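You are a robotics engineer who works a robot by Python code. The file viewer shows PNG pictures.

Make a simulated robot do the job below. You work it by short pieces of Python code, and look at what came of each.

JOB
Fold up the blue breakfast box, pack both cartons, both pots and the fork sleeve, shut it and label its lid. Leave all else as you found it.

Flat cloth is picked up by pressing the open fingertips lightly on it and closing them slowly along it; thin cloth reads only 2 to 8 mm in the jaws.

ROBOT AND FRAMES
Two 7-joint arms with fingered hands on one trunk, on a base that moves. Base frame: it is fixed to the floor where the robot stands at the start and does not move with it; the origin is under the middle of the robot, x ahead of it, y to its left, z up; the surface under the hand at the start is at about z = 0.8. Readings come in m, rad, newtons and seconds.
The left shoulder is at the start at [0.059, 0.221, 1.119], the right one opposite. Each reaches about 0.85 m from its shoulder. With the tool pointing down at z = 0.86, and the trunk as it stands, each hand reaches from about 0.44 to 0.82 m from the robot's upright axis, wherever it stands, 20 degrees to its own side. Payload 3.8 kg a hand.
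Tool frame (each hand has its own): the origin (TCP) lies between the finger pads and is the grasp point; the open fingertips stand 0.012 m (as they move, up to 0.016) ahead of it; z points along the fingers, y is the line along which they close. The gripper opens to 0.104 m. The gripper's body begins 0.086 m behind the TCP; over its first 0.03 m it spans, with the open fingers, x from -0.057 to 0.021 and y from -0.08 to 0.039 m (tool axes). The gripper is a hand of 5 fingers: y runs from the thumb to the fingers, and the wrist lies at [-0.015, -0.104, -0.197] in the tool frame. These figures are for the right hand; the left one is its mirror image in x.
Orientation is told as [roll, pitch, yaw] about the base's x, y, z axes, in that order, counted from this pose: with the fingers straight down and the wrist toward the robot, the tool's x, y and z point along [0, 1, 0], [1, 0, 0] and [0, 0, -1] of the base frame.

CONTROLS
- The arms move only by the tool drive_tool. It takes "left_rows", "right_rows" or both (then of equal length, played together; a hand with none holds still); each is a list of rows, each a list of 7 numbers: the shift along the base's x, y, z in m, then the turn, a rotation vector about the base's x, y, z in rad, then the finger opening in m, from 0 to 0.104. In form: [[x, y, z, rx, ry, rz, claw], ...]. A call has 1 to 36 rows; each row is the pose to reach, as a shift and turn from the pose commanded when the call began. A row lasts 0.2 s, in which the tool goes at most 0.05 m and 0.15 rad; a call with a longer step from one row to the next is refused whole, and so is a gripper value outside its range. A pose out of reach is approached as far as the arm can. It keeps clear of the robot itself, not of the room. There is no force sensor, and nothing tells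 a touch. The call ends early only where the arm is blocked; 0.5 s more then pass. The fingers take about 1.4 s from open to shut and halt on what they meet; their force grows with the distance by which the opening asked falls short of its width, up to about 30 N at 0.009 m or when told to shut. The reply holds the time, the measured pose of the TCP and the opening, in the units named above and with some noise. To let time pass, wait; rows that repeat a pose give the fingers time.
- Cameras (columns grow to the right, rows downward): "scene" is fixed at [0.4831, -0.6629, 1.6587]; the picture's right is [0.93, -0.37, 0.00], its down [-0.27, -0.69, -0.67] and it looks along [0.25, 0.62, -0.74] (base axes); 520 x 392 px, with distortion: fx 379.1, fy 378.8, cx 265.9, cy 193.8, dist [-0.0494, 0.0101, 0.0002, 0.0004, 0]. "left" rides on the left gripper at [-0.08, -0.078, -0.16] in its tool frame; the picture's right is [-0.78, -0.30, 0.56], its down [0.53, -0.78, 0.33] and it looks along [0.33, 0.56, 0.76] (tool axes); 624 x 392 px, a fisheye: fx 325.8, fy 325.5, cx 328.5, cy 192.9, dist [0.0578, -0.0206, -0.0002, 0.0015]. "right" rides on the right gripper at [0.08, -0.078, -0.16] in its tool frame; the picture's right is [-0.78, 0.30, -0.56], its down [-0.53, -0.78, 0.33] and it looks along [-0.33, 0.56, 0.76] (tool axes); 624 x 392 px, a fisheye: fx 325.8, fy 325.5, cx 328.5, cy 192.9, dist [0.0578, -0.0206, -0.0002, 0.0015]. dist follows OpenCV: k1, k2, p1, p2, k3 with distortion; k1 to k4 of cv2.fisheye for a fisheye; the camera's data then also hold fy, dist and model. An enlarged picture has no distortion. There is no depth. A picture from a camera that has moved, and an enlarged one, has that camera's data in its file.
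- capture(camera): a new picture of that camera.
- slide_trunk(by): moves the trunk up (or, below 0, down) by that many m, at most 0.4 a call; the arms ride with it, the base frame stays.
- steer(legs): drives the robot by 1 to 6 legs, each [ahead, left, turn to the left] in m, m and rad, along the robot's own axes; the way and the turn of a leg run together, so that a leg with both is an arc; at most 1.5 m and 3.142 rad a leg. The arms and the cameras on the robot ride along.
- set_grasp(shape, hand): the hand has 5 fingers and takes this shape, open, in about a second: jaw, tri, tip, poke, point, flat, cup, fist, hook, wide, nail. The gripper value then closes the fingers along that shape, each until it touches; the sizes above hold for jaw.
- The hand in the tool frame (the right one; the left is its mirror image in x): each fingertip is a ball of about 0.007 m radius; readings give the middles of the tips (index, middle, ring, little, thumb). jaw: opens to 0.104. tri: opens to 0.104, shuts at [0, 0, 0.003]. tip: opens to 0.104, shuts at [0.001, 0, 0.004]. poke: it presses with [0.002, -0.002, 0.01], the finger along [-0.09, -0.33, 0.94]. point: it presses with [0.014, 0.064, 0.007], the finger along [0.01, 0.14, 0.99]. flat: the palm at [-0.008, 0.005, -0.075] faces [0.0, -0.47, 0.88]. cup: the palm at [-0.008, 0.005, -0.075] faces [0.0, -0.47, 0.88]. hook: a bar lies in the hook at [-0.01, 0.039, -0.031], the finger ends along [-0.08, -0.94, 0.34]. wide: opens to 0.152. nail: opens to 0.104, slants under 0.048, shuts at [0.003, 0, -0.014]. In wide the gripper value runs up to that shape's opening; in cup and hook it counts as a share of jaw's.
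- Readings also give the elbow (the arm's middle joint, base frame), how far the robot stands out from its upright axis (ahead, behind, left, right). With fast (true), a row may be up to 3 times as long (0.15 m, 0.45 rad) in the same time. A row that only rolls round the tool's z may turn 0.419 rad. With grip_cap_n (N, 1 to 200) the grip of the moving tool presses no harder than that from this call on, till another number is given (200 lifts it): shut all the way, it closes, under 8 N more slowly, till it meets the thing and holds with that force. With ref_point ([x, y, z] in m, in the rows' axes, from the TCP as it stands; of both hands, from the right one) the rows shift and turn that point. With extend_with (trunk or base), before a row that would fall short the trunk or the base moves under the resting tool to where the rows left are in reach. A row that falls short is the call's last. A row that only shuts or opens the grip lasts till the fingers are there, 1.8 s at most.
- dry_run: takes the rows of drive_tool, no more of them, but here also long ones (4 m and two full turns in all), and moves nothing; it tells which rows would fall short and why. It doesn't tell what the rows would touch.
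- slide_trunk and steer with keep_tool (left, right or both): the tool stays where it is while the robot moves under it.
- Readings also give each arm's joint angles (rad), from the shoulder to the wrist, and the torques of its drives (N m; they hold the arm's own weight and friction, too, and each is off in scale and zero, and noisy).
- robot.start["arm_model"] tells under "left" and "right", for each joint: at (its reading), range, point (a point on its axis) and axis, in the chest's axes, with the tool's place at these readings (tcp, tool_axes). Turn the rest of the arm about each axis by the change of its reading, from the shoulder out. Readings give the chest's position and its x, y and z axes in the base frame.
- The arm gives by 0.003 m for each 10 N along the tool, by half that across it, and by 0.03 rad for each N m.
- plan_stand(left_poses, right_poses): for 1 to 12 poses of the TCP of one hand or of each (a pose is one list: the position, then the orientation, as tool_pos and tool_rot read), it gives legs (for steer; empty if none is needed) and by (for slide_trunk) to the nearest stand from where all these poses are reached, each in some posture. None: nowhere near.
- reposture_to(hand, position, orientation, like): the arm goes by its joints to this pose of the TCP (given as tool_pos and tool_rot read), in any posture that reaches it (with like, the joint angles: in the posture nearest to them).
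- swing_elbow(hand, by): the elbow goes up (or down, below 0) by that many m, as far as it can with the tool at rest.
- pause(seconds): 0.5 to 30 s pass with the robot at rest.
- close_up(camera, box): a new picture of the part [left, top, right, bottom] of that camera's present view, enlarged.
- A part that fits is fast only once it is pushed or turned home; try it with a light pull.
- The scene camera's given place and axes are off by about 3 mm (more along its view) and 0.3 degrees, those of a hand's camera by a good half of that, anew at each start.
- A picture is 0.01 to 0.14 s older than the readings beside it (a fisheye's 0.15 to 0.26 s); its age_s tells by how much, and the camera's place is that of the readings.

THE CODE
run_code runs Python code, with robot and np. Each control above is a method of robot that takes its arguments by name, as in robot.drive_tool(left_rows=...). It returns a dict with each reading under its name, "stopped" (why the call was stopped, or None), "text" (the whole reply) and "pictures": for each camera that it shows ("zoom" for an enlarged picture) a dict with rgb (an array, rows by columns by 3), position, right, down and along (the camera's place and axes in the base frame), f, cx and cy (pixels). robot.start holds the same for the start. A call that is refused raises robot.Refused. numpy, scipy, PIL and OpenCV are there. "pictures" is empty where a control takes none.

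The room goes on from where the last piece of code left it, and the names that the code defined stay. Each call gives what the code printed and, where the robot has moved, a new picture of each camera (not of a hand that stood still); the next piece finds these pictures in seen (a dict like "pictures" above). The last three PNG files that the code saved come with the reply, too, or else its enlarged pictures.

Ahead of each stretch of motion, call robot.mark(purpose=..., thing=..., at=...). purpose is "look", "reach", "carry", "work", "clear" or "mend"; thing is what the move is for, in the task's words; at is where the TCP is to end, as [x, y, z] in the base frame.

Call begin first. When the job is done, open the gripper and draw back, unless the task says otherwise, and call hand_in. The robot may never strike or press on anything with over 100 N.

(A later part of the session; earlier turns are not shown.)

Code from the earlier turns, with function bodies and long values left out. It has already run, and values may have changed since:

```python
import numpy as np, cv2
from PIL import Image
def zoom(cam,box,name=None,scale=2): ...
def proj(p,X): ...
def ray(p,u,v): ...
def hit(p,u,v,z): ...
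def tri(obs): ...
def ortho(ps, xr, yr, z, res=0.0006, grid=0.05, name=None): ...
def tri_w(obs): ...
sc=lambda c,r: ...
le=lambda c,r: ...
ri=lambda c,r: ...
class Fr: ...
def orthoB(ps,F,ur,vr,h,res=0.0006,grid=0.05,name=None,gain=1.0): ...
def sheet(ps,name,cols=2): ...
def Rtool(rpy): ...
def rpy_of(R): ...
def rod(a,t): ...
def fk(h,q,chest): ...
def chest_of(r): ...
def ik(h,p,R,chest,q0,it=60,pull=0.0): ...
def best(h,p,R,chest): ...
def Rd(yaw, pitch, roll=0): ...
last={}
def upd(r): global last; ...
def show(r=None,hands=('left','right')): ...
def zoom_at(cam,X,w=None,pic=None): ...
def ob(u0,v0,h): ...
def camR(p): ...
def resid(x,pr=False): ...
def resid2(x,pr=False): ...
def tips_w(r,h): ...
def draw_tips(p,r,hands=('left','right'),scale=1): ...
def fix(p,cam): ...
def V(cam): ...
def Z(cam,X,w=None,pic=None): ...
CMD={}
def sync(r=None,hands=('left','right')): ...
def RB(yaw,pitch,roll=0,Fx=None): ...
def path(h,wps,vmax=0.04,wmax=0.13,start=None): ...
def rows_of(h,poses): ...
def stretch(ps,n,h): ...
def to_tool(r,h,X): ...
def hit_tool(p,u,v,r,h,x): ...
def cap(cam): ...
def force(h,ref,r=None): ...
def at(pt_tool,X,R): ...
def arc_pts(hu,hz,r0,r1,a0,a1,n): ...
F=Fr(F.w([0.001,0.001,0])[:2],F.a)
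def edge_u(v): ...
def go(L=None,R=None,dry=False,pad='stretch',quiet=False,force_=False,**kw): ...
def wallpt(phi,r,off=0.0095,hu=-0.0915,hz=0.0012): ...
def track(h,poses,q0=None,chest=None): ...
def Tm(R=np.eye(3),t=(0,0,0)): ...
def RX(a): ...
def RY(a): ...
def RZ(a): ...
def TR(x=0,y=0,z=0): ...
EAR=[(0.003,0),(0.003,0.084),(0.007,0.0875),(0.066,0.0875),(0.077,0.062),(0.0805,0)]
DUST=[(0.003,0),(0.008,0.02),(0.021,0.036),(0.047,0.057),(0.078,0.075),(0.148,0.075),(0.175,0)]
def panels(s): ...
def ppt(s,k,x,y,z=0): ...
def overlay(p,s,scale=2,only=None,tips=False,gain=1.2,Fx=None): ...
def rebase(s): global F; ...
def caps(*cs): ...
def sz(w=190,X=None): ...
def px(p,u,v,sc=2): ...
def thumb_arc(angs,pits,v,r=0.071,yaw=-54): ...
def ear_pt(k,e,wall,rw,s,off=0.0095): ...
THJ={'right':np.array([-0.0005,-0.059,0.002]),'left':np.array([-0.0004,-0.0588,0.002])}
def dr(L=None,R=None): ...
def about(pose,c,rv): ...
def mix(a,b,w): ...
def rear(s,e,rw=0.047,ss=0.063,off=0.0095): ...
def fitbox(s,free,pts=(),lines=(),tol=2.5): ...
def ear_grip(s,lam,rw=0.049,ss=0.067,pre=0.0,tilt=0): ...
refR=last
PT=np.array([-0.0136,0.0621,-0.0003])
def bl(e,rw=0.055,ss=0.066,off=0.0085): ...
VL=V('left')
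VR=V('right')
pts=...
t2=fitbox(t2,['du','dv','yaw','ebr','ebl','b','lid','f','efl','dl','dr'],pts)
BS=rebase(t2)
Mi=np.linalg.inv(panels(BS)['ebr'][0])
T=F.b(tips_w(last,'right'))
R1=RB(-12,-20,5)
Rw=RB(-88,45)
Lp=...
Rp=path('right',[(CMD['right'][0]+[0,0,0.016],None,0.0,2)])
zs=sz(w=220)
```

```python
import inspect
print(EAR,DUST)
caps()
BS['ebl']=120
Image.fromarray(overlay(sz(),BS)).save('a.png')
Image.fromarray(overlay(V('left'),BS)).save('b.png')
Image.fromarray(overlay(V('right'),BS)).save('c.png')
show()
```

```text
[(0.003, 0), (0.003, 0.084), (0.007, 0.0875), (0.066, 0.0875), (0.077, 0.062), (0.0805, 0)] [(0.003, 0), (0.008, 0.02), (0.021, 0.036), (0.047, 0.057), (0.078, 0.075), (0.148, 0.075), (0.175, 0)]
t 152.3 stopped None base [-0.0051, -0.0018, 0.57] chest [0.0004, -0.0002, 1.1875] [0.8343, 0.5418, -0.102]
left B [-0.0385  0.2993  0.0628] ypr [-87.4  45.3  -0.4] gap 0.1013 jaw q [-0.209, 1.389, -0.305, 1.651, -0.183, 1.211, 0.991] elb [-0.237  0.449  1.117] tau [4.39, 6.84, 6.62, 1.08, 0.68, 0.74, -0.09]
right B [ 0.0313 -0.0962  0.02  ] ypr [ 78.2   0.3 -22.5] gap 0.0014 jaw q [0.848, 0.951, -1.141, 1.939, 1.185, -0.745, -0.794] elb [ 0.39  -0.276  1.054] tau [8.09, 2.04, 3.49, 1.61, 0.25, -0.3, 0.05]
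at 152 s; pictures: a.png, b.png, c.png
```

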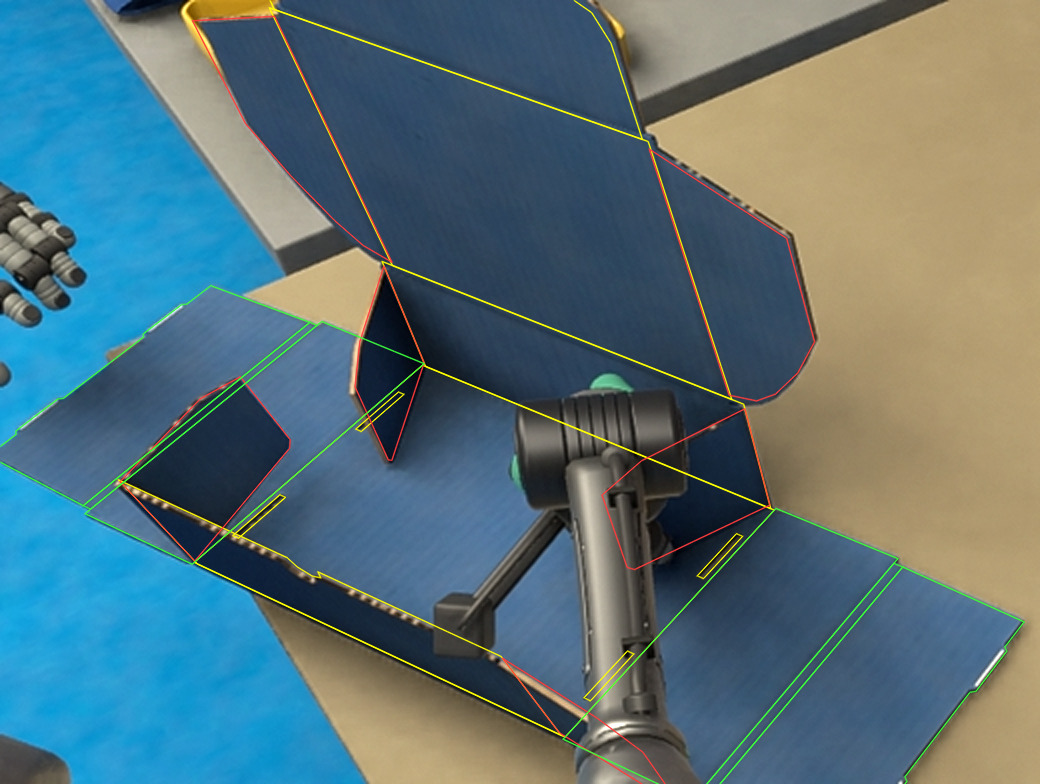

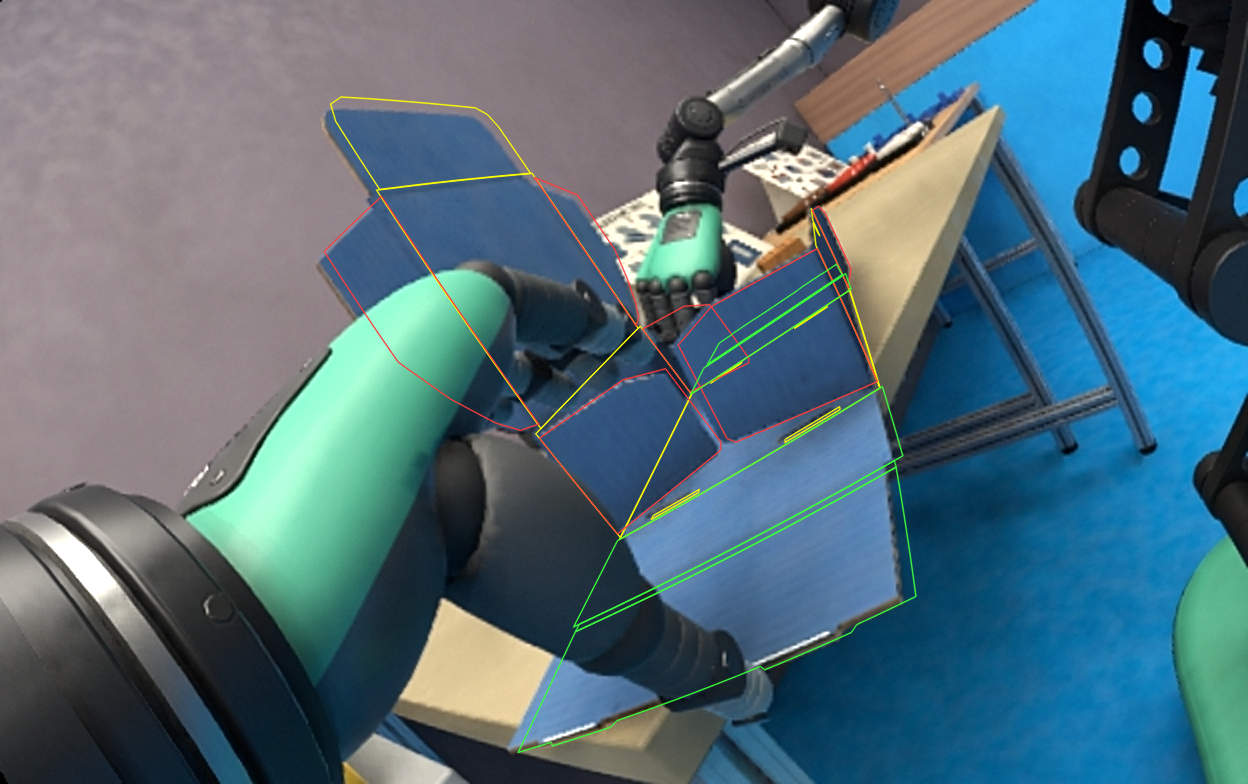

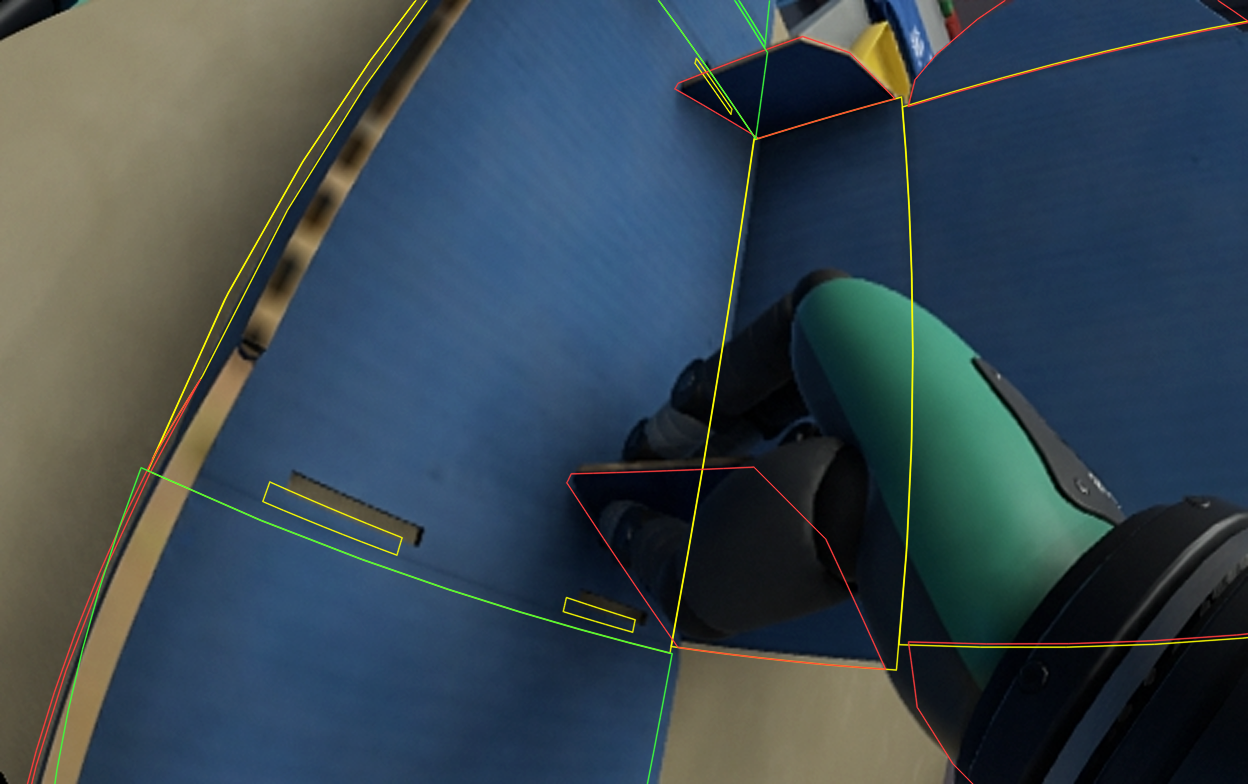

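```python
sync(hands=('left',))
p=CMD['right'][0].copy(); print(F.b(p))
p2=p+[0,0,0.011]
robot.mark(purpose='mend',thing='back ear of the breakfast box',at=p2.tolist())
r=go(R=path('right',[(p2,None,None,2)]))
robot.pause(seconds=0.5)
caps()
Image.fromarray(overlay(sz(),BS)).save('a.png')
Image.fromarray(overlay(V('right'),BS)).save('c.png')
```

```text
[ 0.02756959 -0.09643107  0.014     ]
t 153.3 stopped None base [-0.0051, -0.0019, 0.57] chest [0.0007, -0.0002, 1.1878] [0.8345, 0.5415, -0.1021]
right B [ 0.0296 -0.0959  0.0244] ypr [ 78.1   0.1 -21.9] gap 0.0012 jaw q [0.855, 0.956, -1.136, 1.953, 1.196, -0.764, -0.785] elb [ 0.392 -0.277  1.054] tau [12.15, 1.82, 6.88, 2.59, 0.04, 0.37, -0.04]
  err right [ 2.   0.5 -0.6] rot [0.1 0.1 0.1] tipsB [[0.0277, -0.0916, 0.0189], [0.0403, -0.0963, 0.0257], [0.0541, -0.1018, 0.0341], [0.0627, -0.1027, 0.0524], [0.0264, -0.1029, 0.0226]]
at 154 s; pictures: scene, right, a.png, c.png
```

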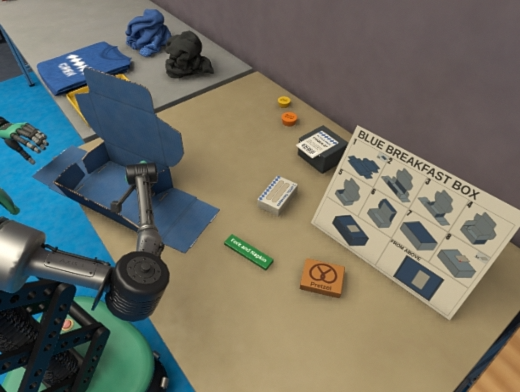

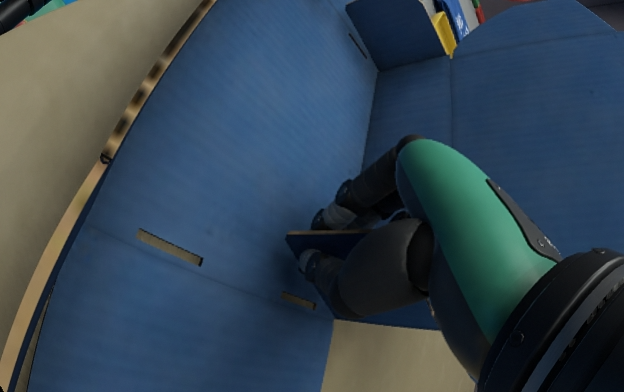

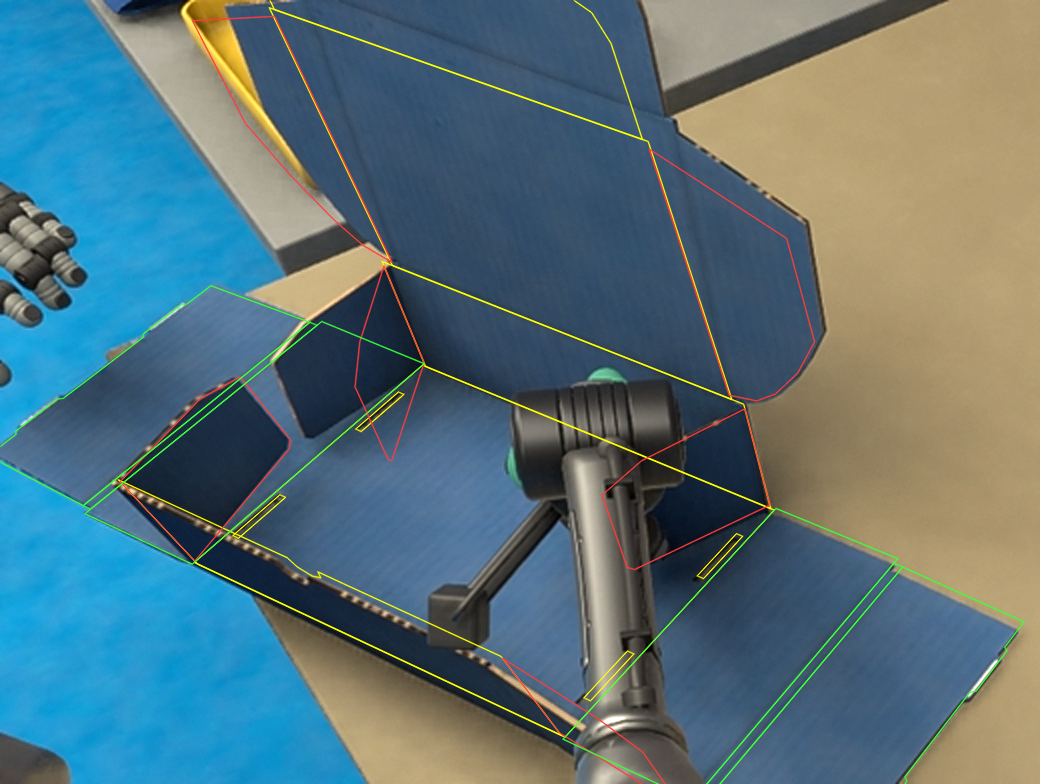

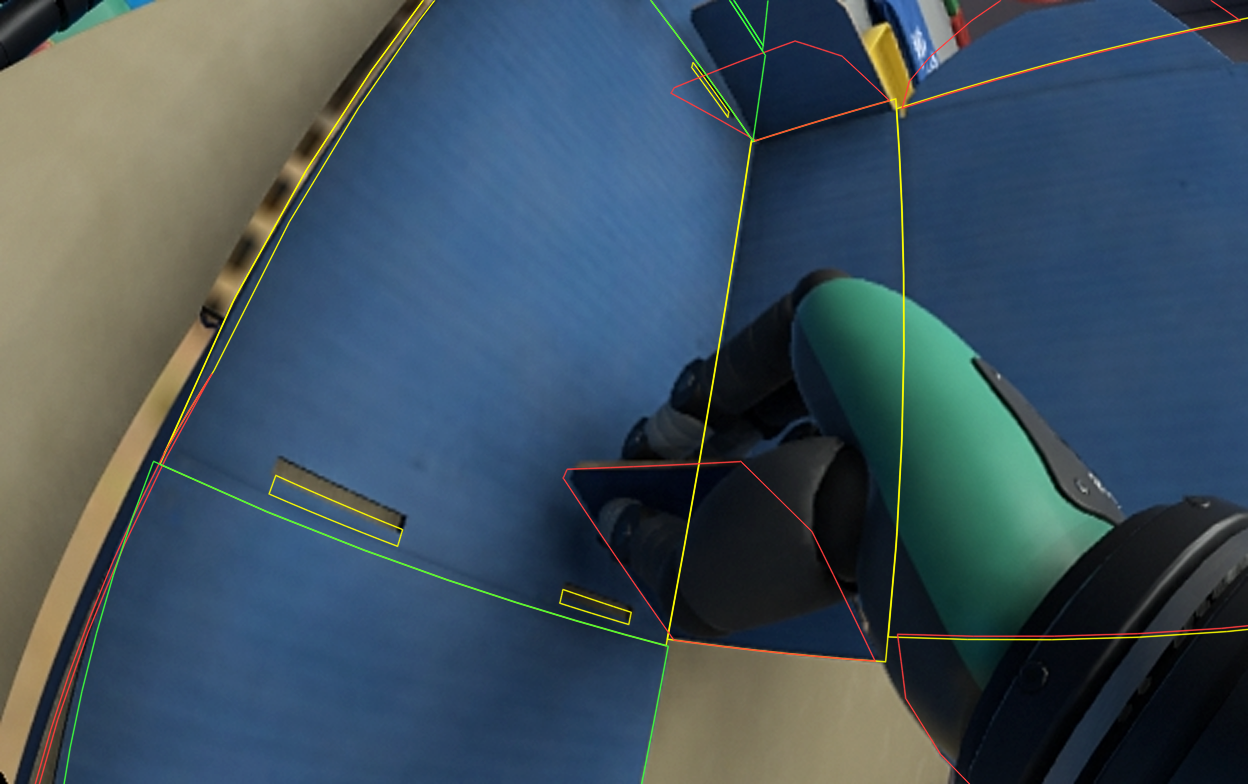

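```python
ps=sz(); pr=V('right'); pl=V('left')
pts=[px(ps,305,437)+('ebl',0.005,0.0865),px(ps,275,358)+('ebl',0.066,0.0875),px(ps,808,222)+('dr',0.148,-0.075),px(ps,827,330)+('dr',0.078,-0.075),
     px(ps,211,286)+('il',0.082,-0.086),px(ps,1025,622)+('ir',0.082,0.086),px(ps,424,364)+('base',0.0915,0.133),px(ps,773,510)+('base',0.0915,-0.133),px(ps,193,565)+('base',-0.0915,0.133),
     px(pr,692,12)+('ebl',0.005,0.0865)]
s=fitbox(BS,['du','dv','yaw','b','lid','ebl'],pts,tol=4)
print({k:round(float(v),4) for k,v in s.items()})
Image.fromarray(overlay(ps,s)).save('a.png')
Image.fromarray(overlay(pl,s)).save('b.png')
Image.fromarray(overlay(pr,s)).save('c.png')
refR=last
```

```text
{'du': np.float64(-0.0003), 'dv': np.float64(-0.0008), 'yaw': np.float64(-0.0), 'b': np.float64(85.6), 'lid': np.float64(3.9), 'ebl': np.float64(84.9)} rms mm 0.79
{'du': -0.0003, 'dv': -0.0008, 'dz': 0.0, 'yaw': -0.0246, 'pit': 0.0, 'rol': 0.0, 'f': 80.5304, 'b': 85.6459, 'efl': 87.0475, 'efr': -5.6966, 'ebl': 84.8604, 'ebr': 116.591, 'lid': 3.8802, 'dl': -0.6086, 'dr': 0.7737, 't': 0.0, 'ol': 0.0, 'sl': 0.0, 'il': 0.0, 'or_': 0.0, 'sr': 0.0, 'ir': 0.0}
at 154 s; pictures: a.png, b.png, c.png
```

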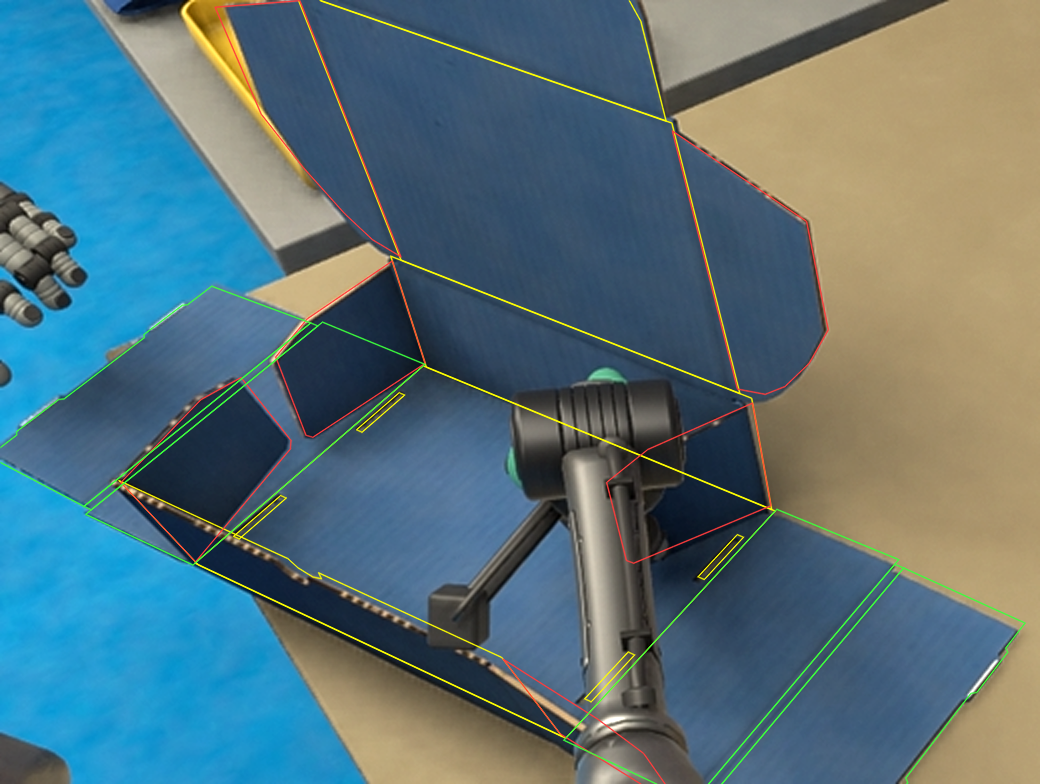

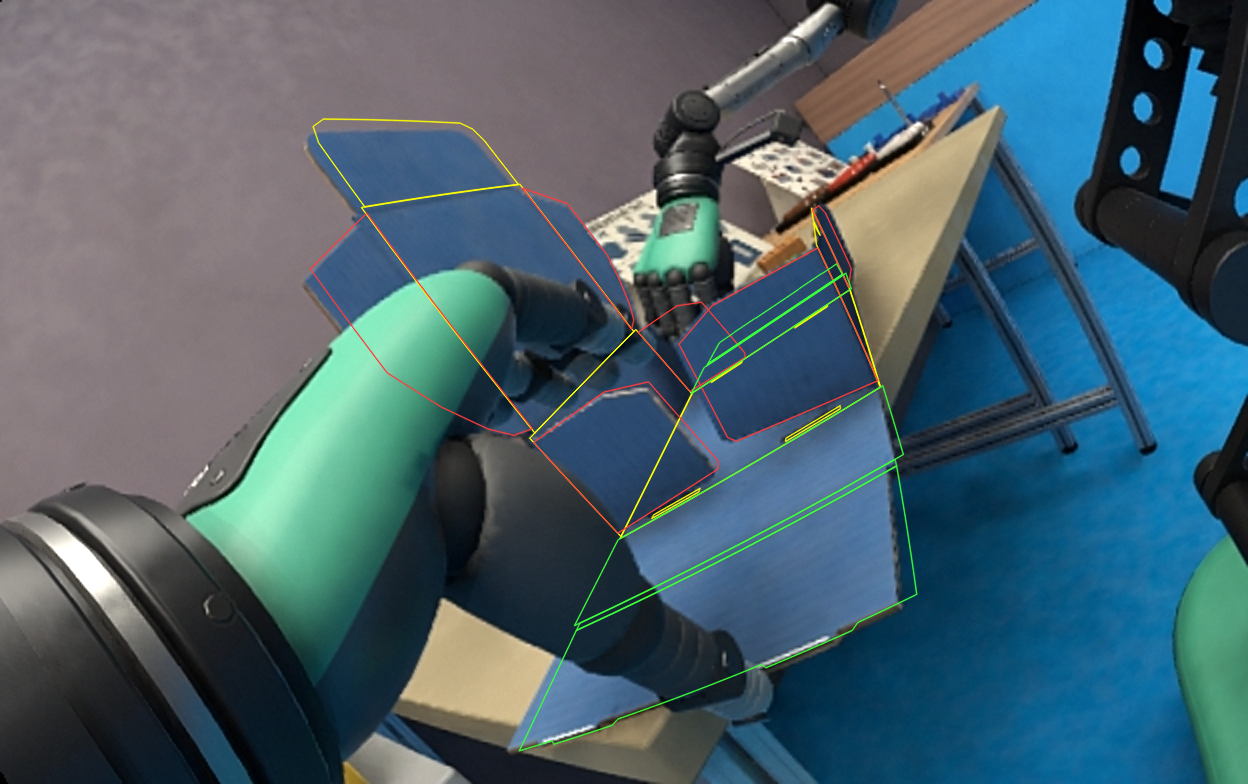

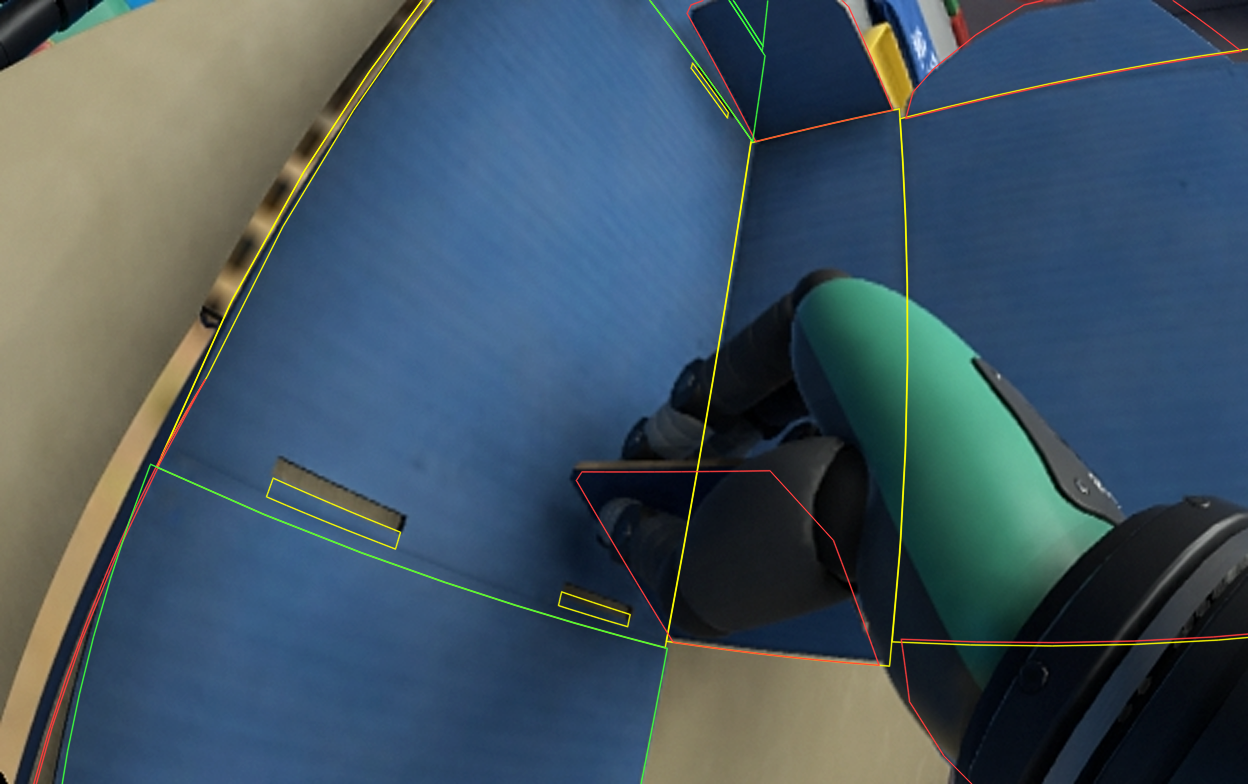

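```python
BS.update(s)
def thp(g): return np.array([-0.0004,-(g/2+0.0068),0.002])
def fip(g): return np.array([0.0,(g/2+0.007),0.004])
def side_pt(phi,r,u,sg=1,off=0.0085):
    p=np.radians(phi); return np.array([u,sg*(0.133+r*np.cos(p)+off*np.sin(p)),0.0012+r*np.sin(p)-off*np.cos(p)])
def TH(Xb,R,g=0.104,n=None):
    w=(at(thp(g),F.w(Xb),R),R,g); return w if n is None else w+(n,)
RL=RB(-88,45)
wp=[TH([-0.047,0.332,-0.010],RL,n=2),TH([-0.047,0.299,-0.012],RL,n=2)]
for phi,r_,u,yw in ((6,0.164,-0.047,-88),(14,0.161,-0.045,-87),(24,0.157,-0.038,-84),(35,0.151,-0.028,-80),(46,0.146,-0.016,-76),(55,0.141,-0.005,-72)):
    wp.append(TH(side_pt(phi,r_,u),RB(yw,45)))
L=path('left',wp)
p=CMD['right'][0].copy(); p[2]=0.8+0.006
Rr=path('right',[(p,None,None,3)])
print(len(L)); go(L=L,R=Rr,pad='hold',dry=True)
robot.mark(purpose='work',thing='left side wall of the breakfast box',at=L[-1][0].tolist())
r=go(L=L,R=Rr,pad='hold')
print(force('right',refR))
caps()
s=dict(BS); s.update(b=91,ol=55)
ps=sz(); Image.fromarray(overlay(ps,s)).save('a.png')
Image.fromarray(overlay(V('left'),s)).save('b.png')
Image.fromarray(overlay(V('right'),s)).save('c.png')
```

```text
10
dry 10 rows: every row is in reach
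t 156.2 stopped None base [-0.0051, -0.0019, 0.57] chest [-0.0026, -0.0004, 1.1883] [0.8347, 0.5415, -0.1003]
left B [0.005  0.1836 0.1544] ypr [-72.5  44.8   0.2] gap 0.0968 jaw q [-0.262, 1.58, -0.162, 2.114, 0.19, 0.569, 0.942] elb [-0.224  0.466  1.169] tau [5.37, 4.88, 7.36, 2.1, 0.45, 0.87, -0.06]
right B [ 0.0302 -0.0936  0.0206] ypr [ 78.    0.5 -23. ] gap 0.0009 jaw q [0.84, 0.948, -1.138, 1.941, 1.178, -0.738, -0.792] elb [ 0.392 -0.276  1.046] tau [-0.9, 3.08, -3.93, -2.27, -0.12, -1.61, 0.02]
  err left [-2.8  0.8 -0.4] rot [ 0.2 -0.1 -0.3] tipsB [[0.012, 0.1411, 0.1945], [0.0289, 0.1445, 0.1926], [0.0431, 0.1512, 0.1969], [0.0535, 0.1705, 0.2069], [-0.0066, 0.2218, 0.1122]]
  err right [ 2.7  2.9 14.6] rot [ 0.2 -1.  -0.1] tipsB [[0.0283, -0.0881, 0.0147], [0.0413, -0.0944, 0.0228], [0.0536, -0.1005, 0.0321], [0.0628, -0.1004, 0.0493], [0.0273, -0.1003, 0.02]]
[-4.8 -5.3 30.6]
at 157 s; pictures: scene, right, left, a.png, b.png, c.png
```

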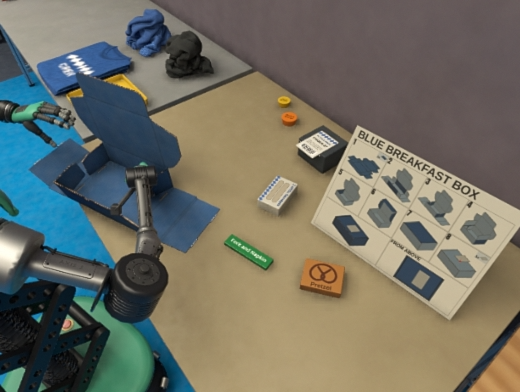

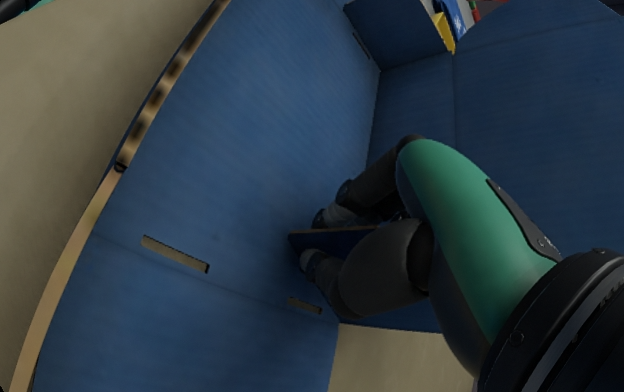

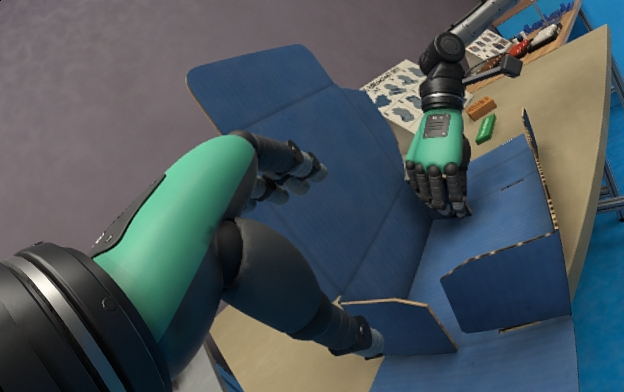

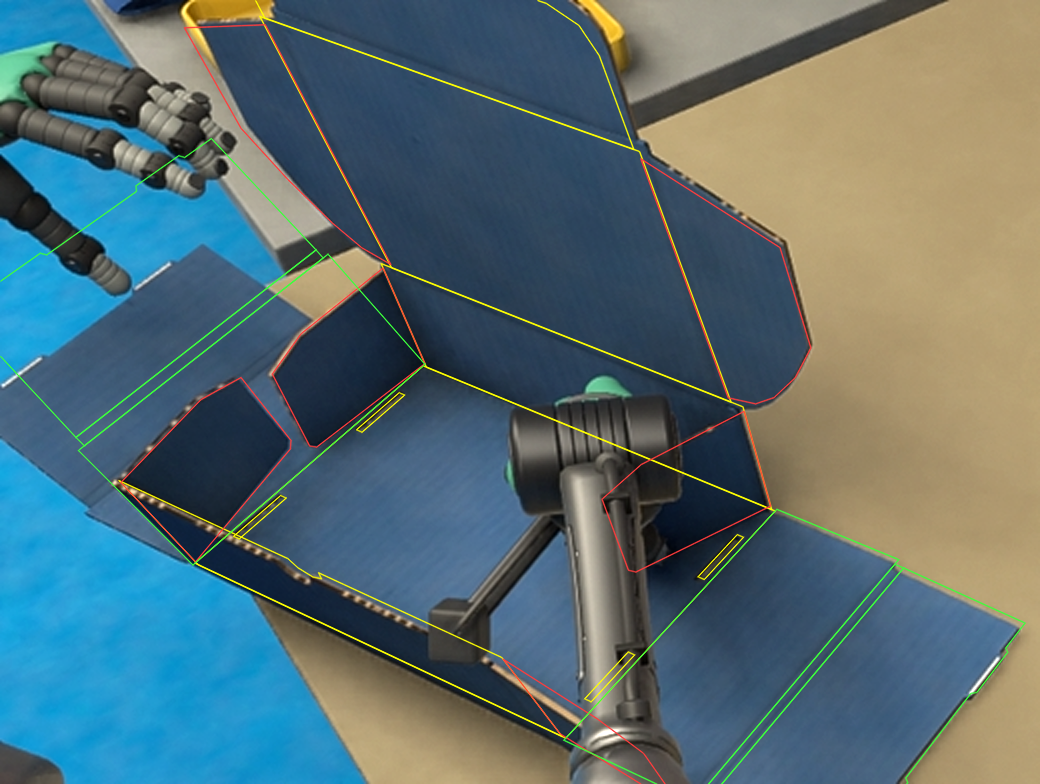

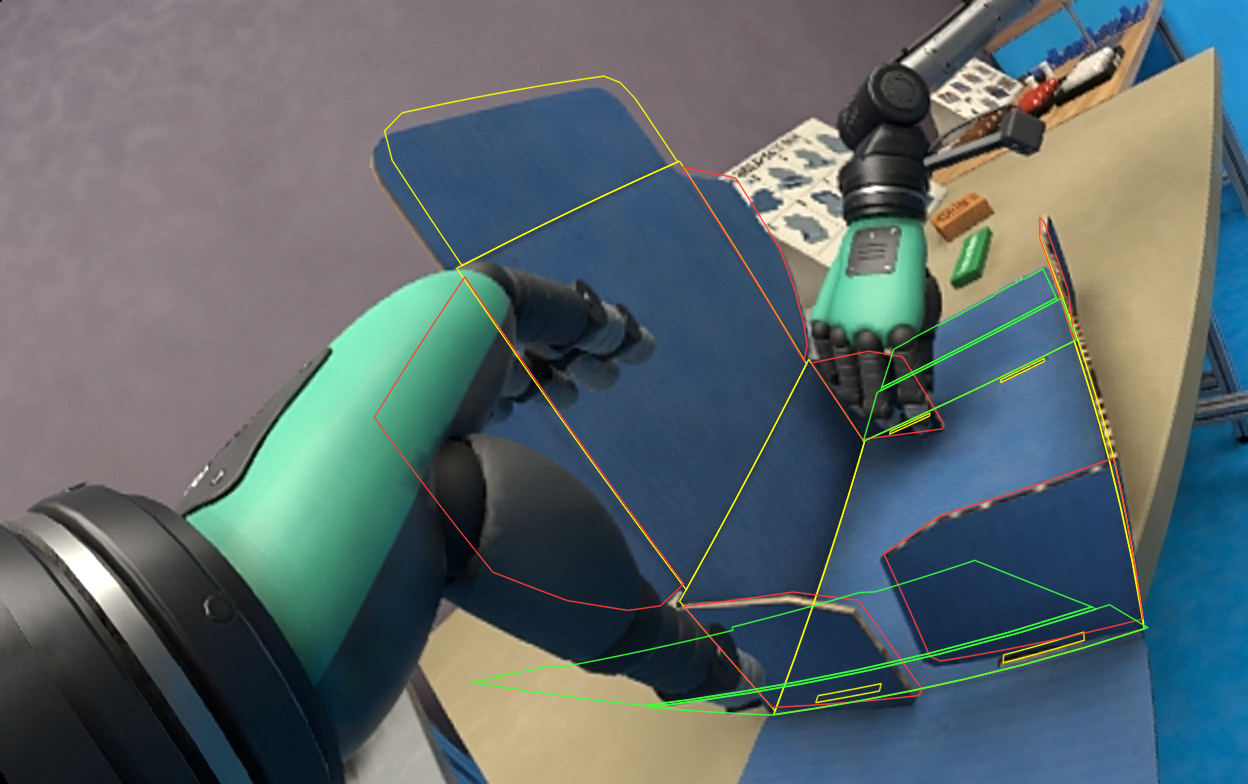

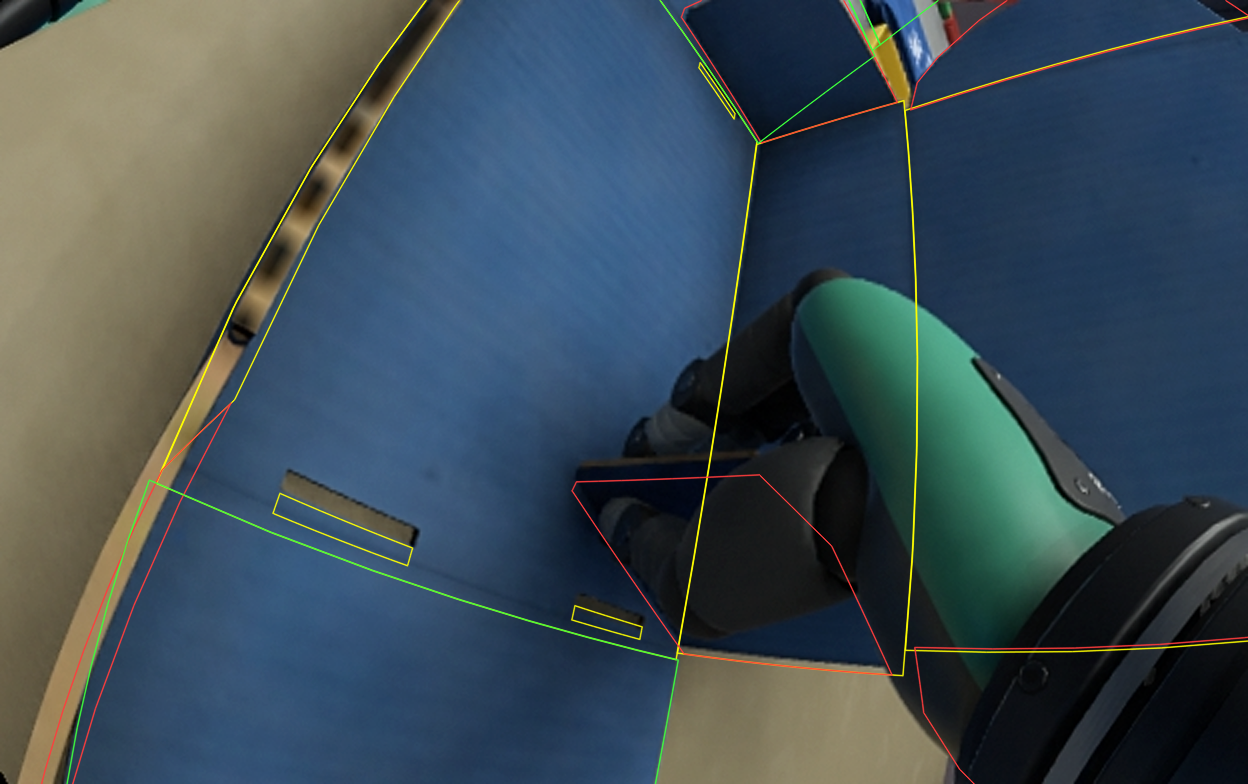

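```python
pl=V('left'); pr=V('right')
ps2=Z('scene',F.w([0.0,0.2,0.03]),w=90)
Image.fromarray(cv2.resize(ps2['rgb'],None,fx=2,fy=2,interpolation=cv2.INTER_CUBIC)).save('a.png')
s=dict(BS); s.update(b=91,ol=3,sl=10,il=10)
pts=[px(ps,203,244)+('il',0.082,-0.086),px(ps,86,517)+('ol',0.0845,0.093)]
s=fitbox(s,['ol','il'],pts,tol=4)
Image.fromarray(overlay(ps2,s)).save('b.png')
Image.fromarray(overlay(pl,s)).save('c.png')
```

```text
{'ol': np.float64(-2.1), 'il': np.float64(22.4)} rms mm 0.66
at 157 s; pictures: a.png, b.png, c.png
```

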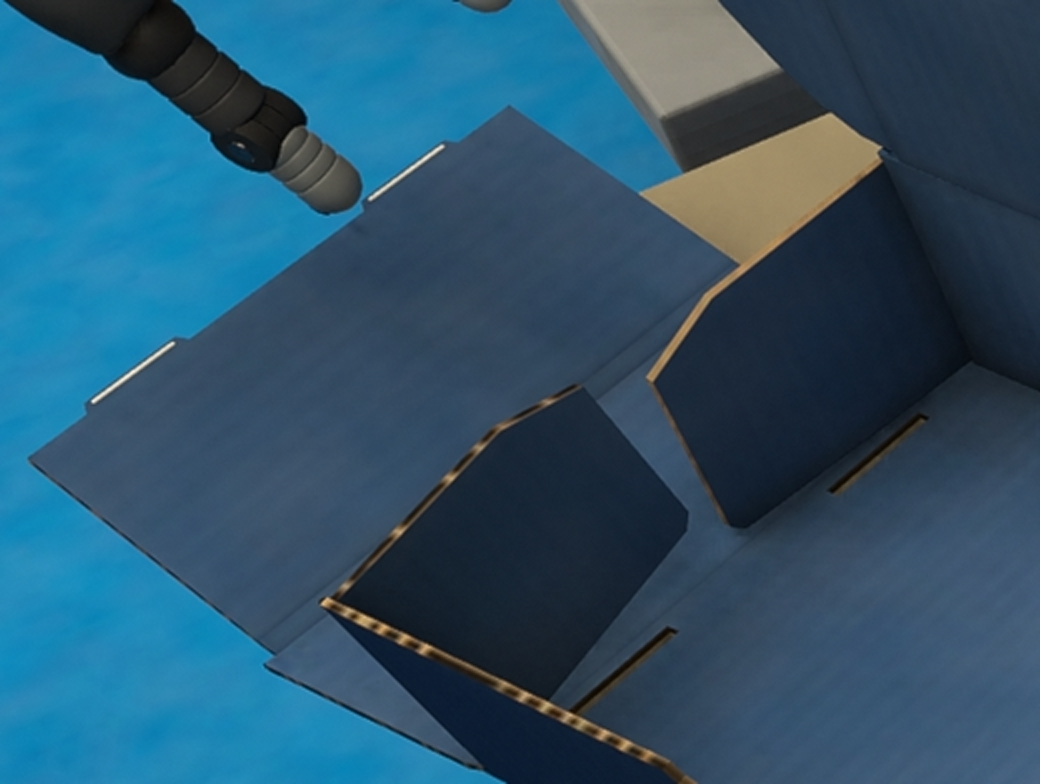

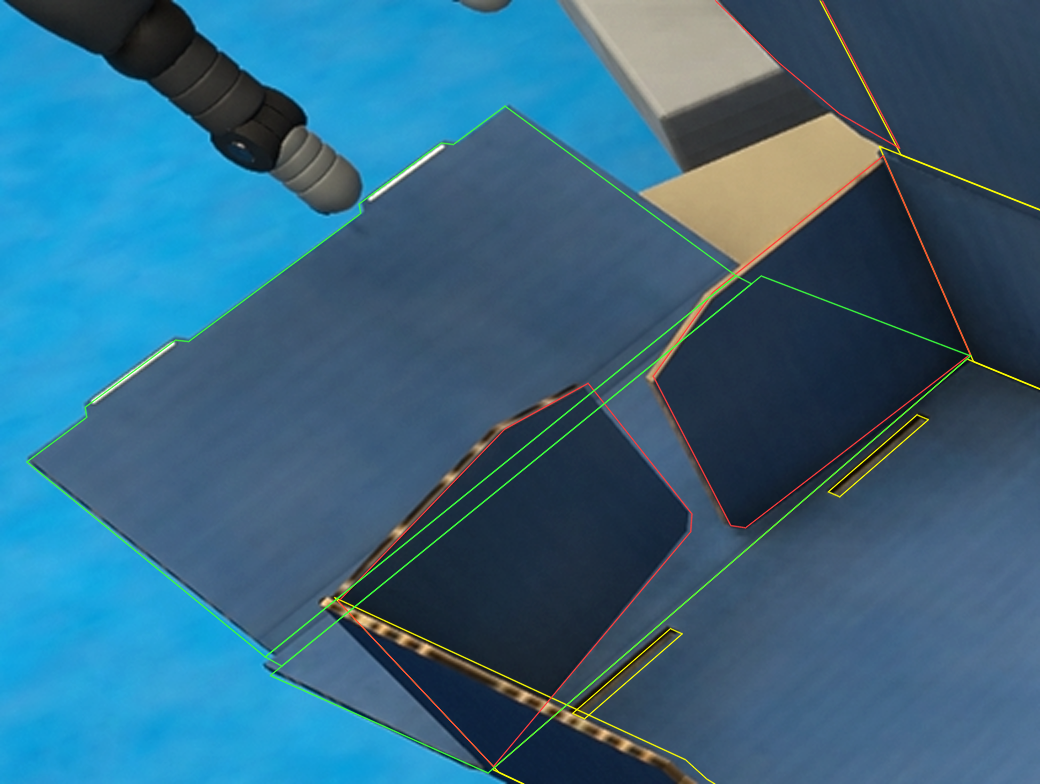

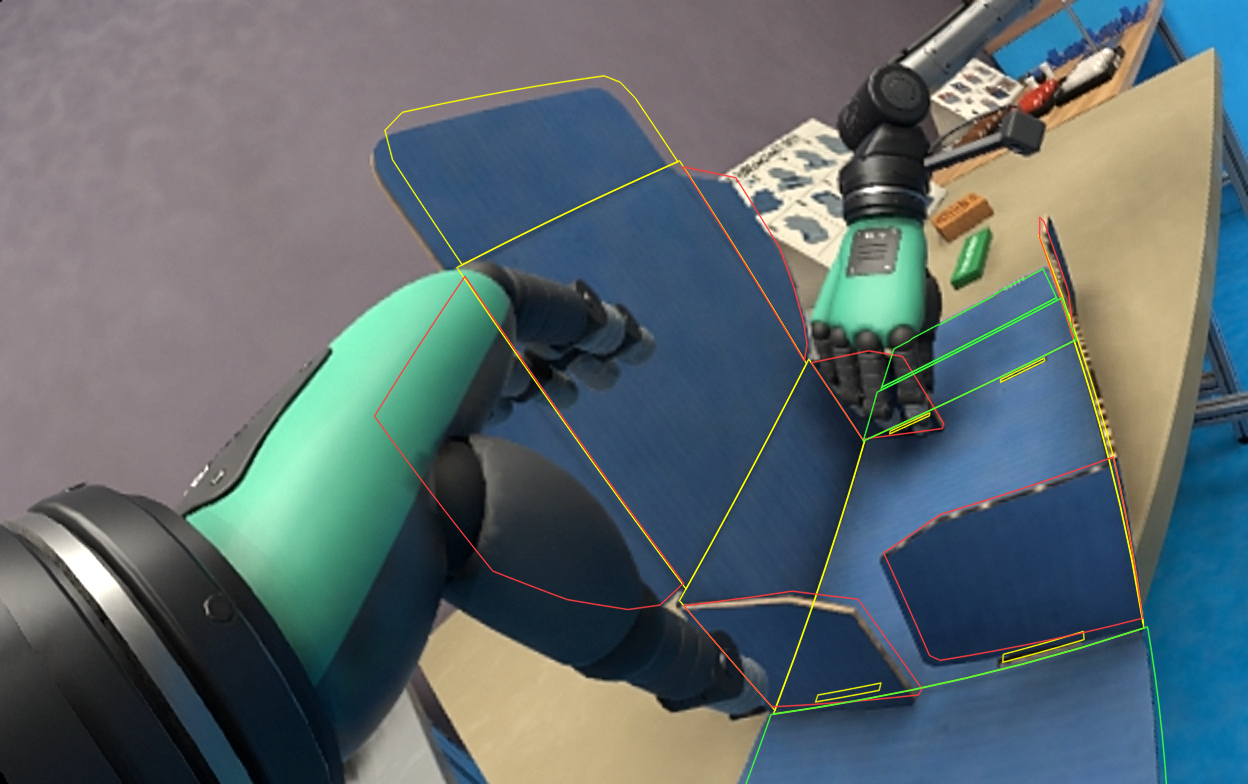

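```python
BS.update(b=91,ol=1,sl=13,il=15)
pL,RLc,g=CMD['left']
tgt=pL+F.R@np.array([0.072,-0.048,0.0])
L=path('left',[(pL+F.R@np.array([0.022,-0.042,0.0]),None,None,2),(tgt,None,None,3)])
p=CMD['right'][0].copy(); p[2]=0.8+0.009
robot.mark(purpose='work',thing='lid of the breakfast box',at=tgt.tolist())
r=go(L=L,R=path('right',[(p,None,None,1)]),pad='hold')
print(force('right',refR))
caps()
s=dict(BS); s.update(lid=-20)
ps=sz(); Image.fromarray(overlay(ps,s)).save('a.png')
Image.fromarray(overlay(V('left'),s)).save('b.png')
```

```text
t 158.2 stopped None base [-0.005, -0.0019, 0.57] chest [-0.002, -0.001, 1.1874] [0.8346, 0.5414, -0.1011]
left B [0.0771 0.1344 0.1547] ypr [-72.7  44.9   0.4] gap 0.101 jaw q [0.471, 1.159, -0.66, 1.895, -0.541, 0.557, 1.59] elb [-0.171  0.464  1.065] tau [6.73, 4.38, 8.37, 2.38, 0.56, -0.6, -0.16]
right B [ 0.0316 -0.0954  0.0197] ypr [ 78.    0.4 -22.7] gap 0.0009 jaw q [0.84, 0.949, -1.138, 1.941, 1.178, -0.74, -0.792] elb [ 0.392 -0.276  1.046] tau [2.38, 2.7, -1.27, -0.81, 0.08, -1.05, 0.03]
  err left [-2.7 -0.3 -0.1] rot [ 0.2 -0.2 -0.4] tipsB [[0.0839, 0.092, 0.1949], [0.1008, 0.0953, 0.193], [0.1151, 0.102, 0.1973], [0.125, 0.1208, 0.2086], [0.0652, 0.1738, 0.1115]]
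  err right [ 4.   1.1 10.7] rot [ 0.2 -0.8 -0. ] tipsB [[0.0296, -0.0899, 0.0138], [0.0427, -0.0962, 0.0218], [0.0549, -0.1023, 0.0311], [0.0642, -0.1022, 0.0482], [0.0287, -0.1021, 0.0192]]
[-3.  -4.2 22.4]
at 158 s; pictures: scene, left, a.png, b.png
```

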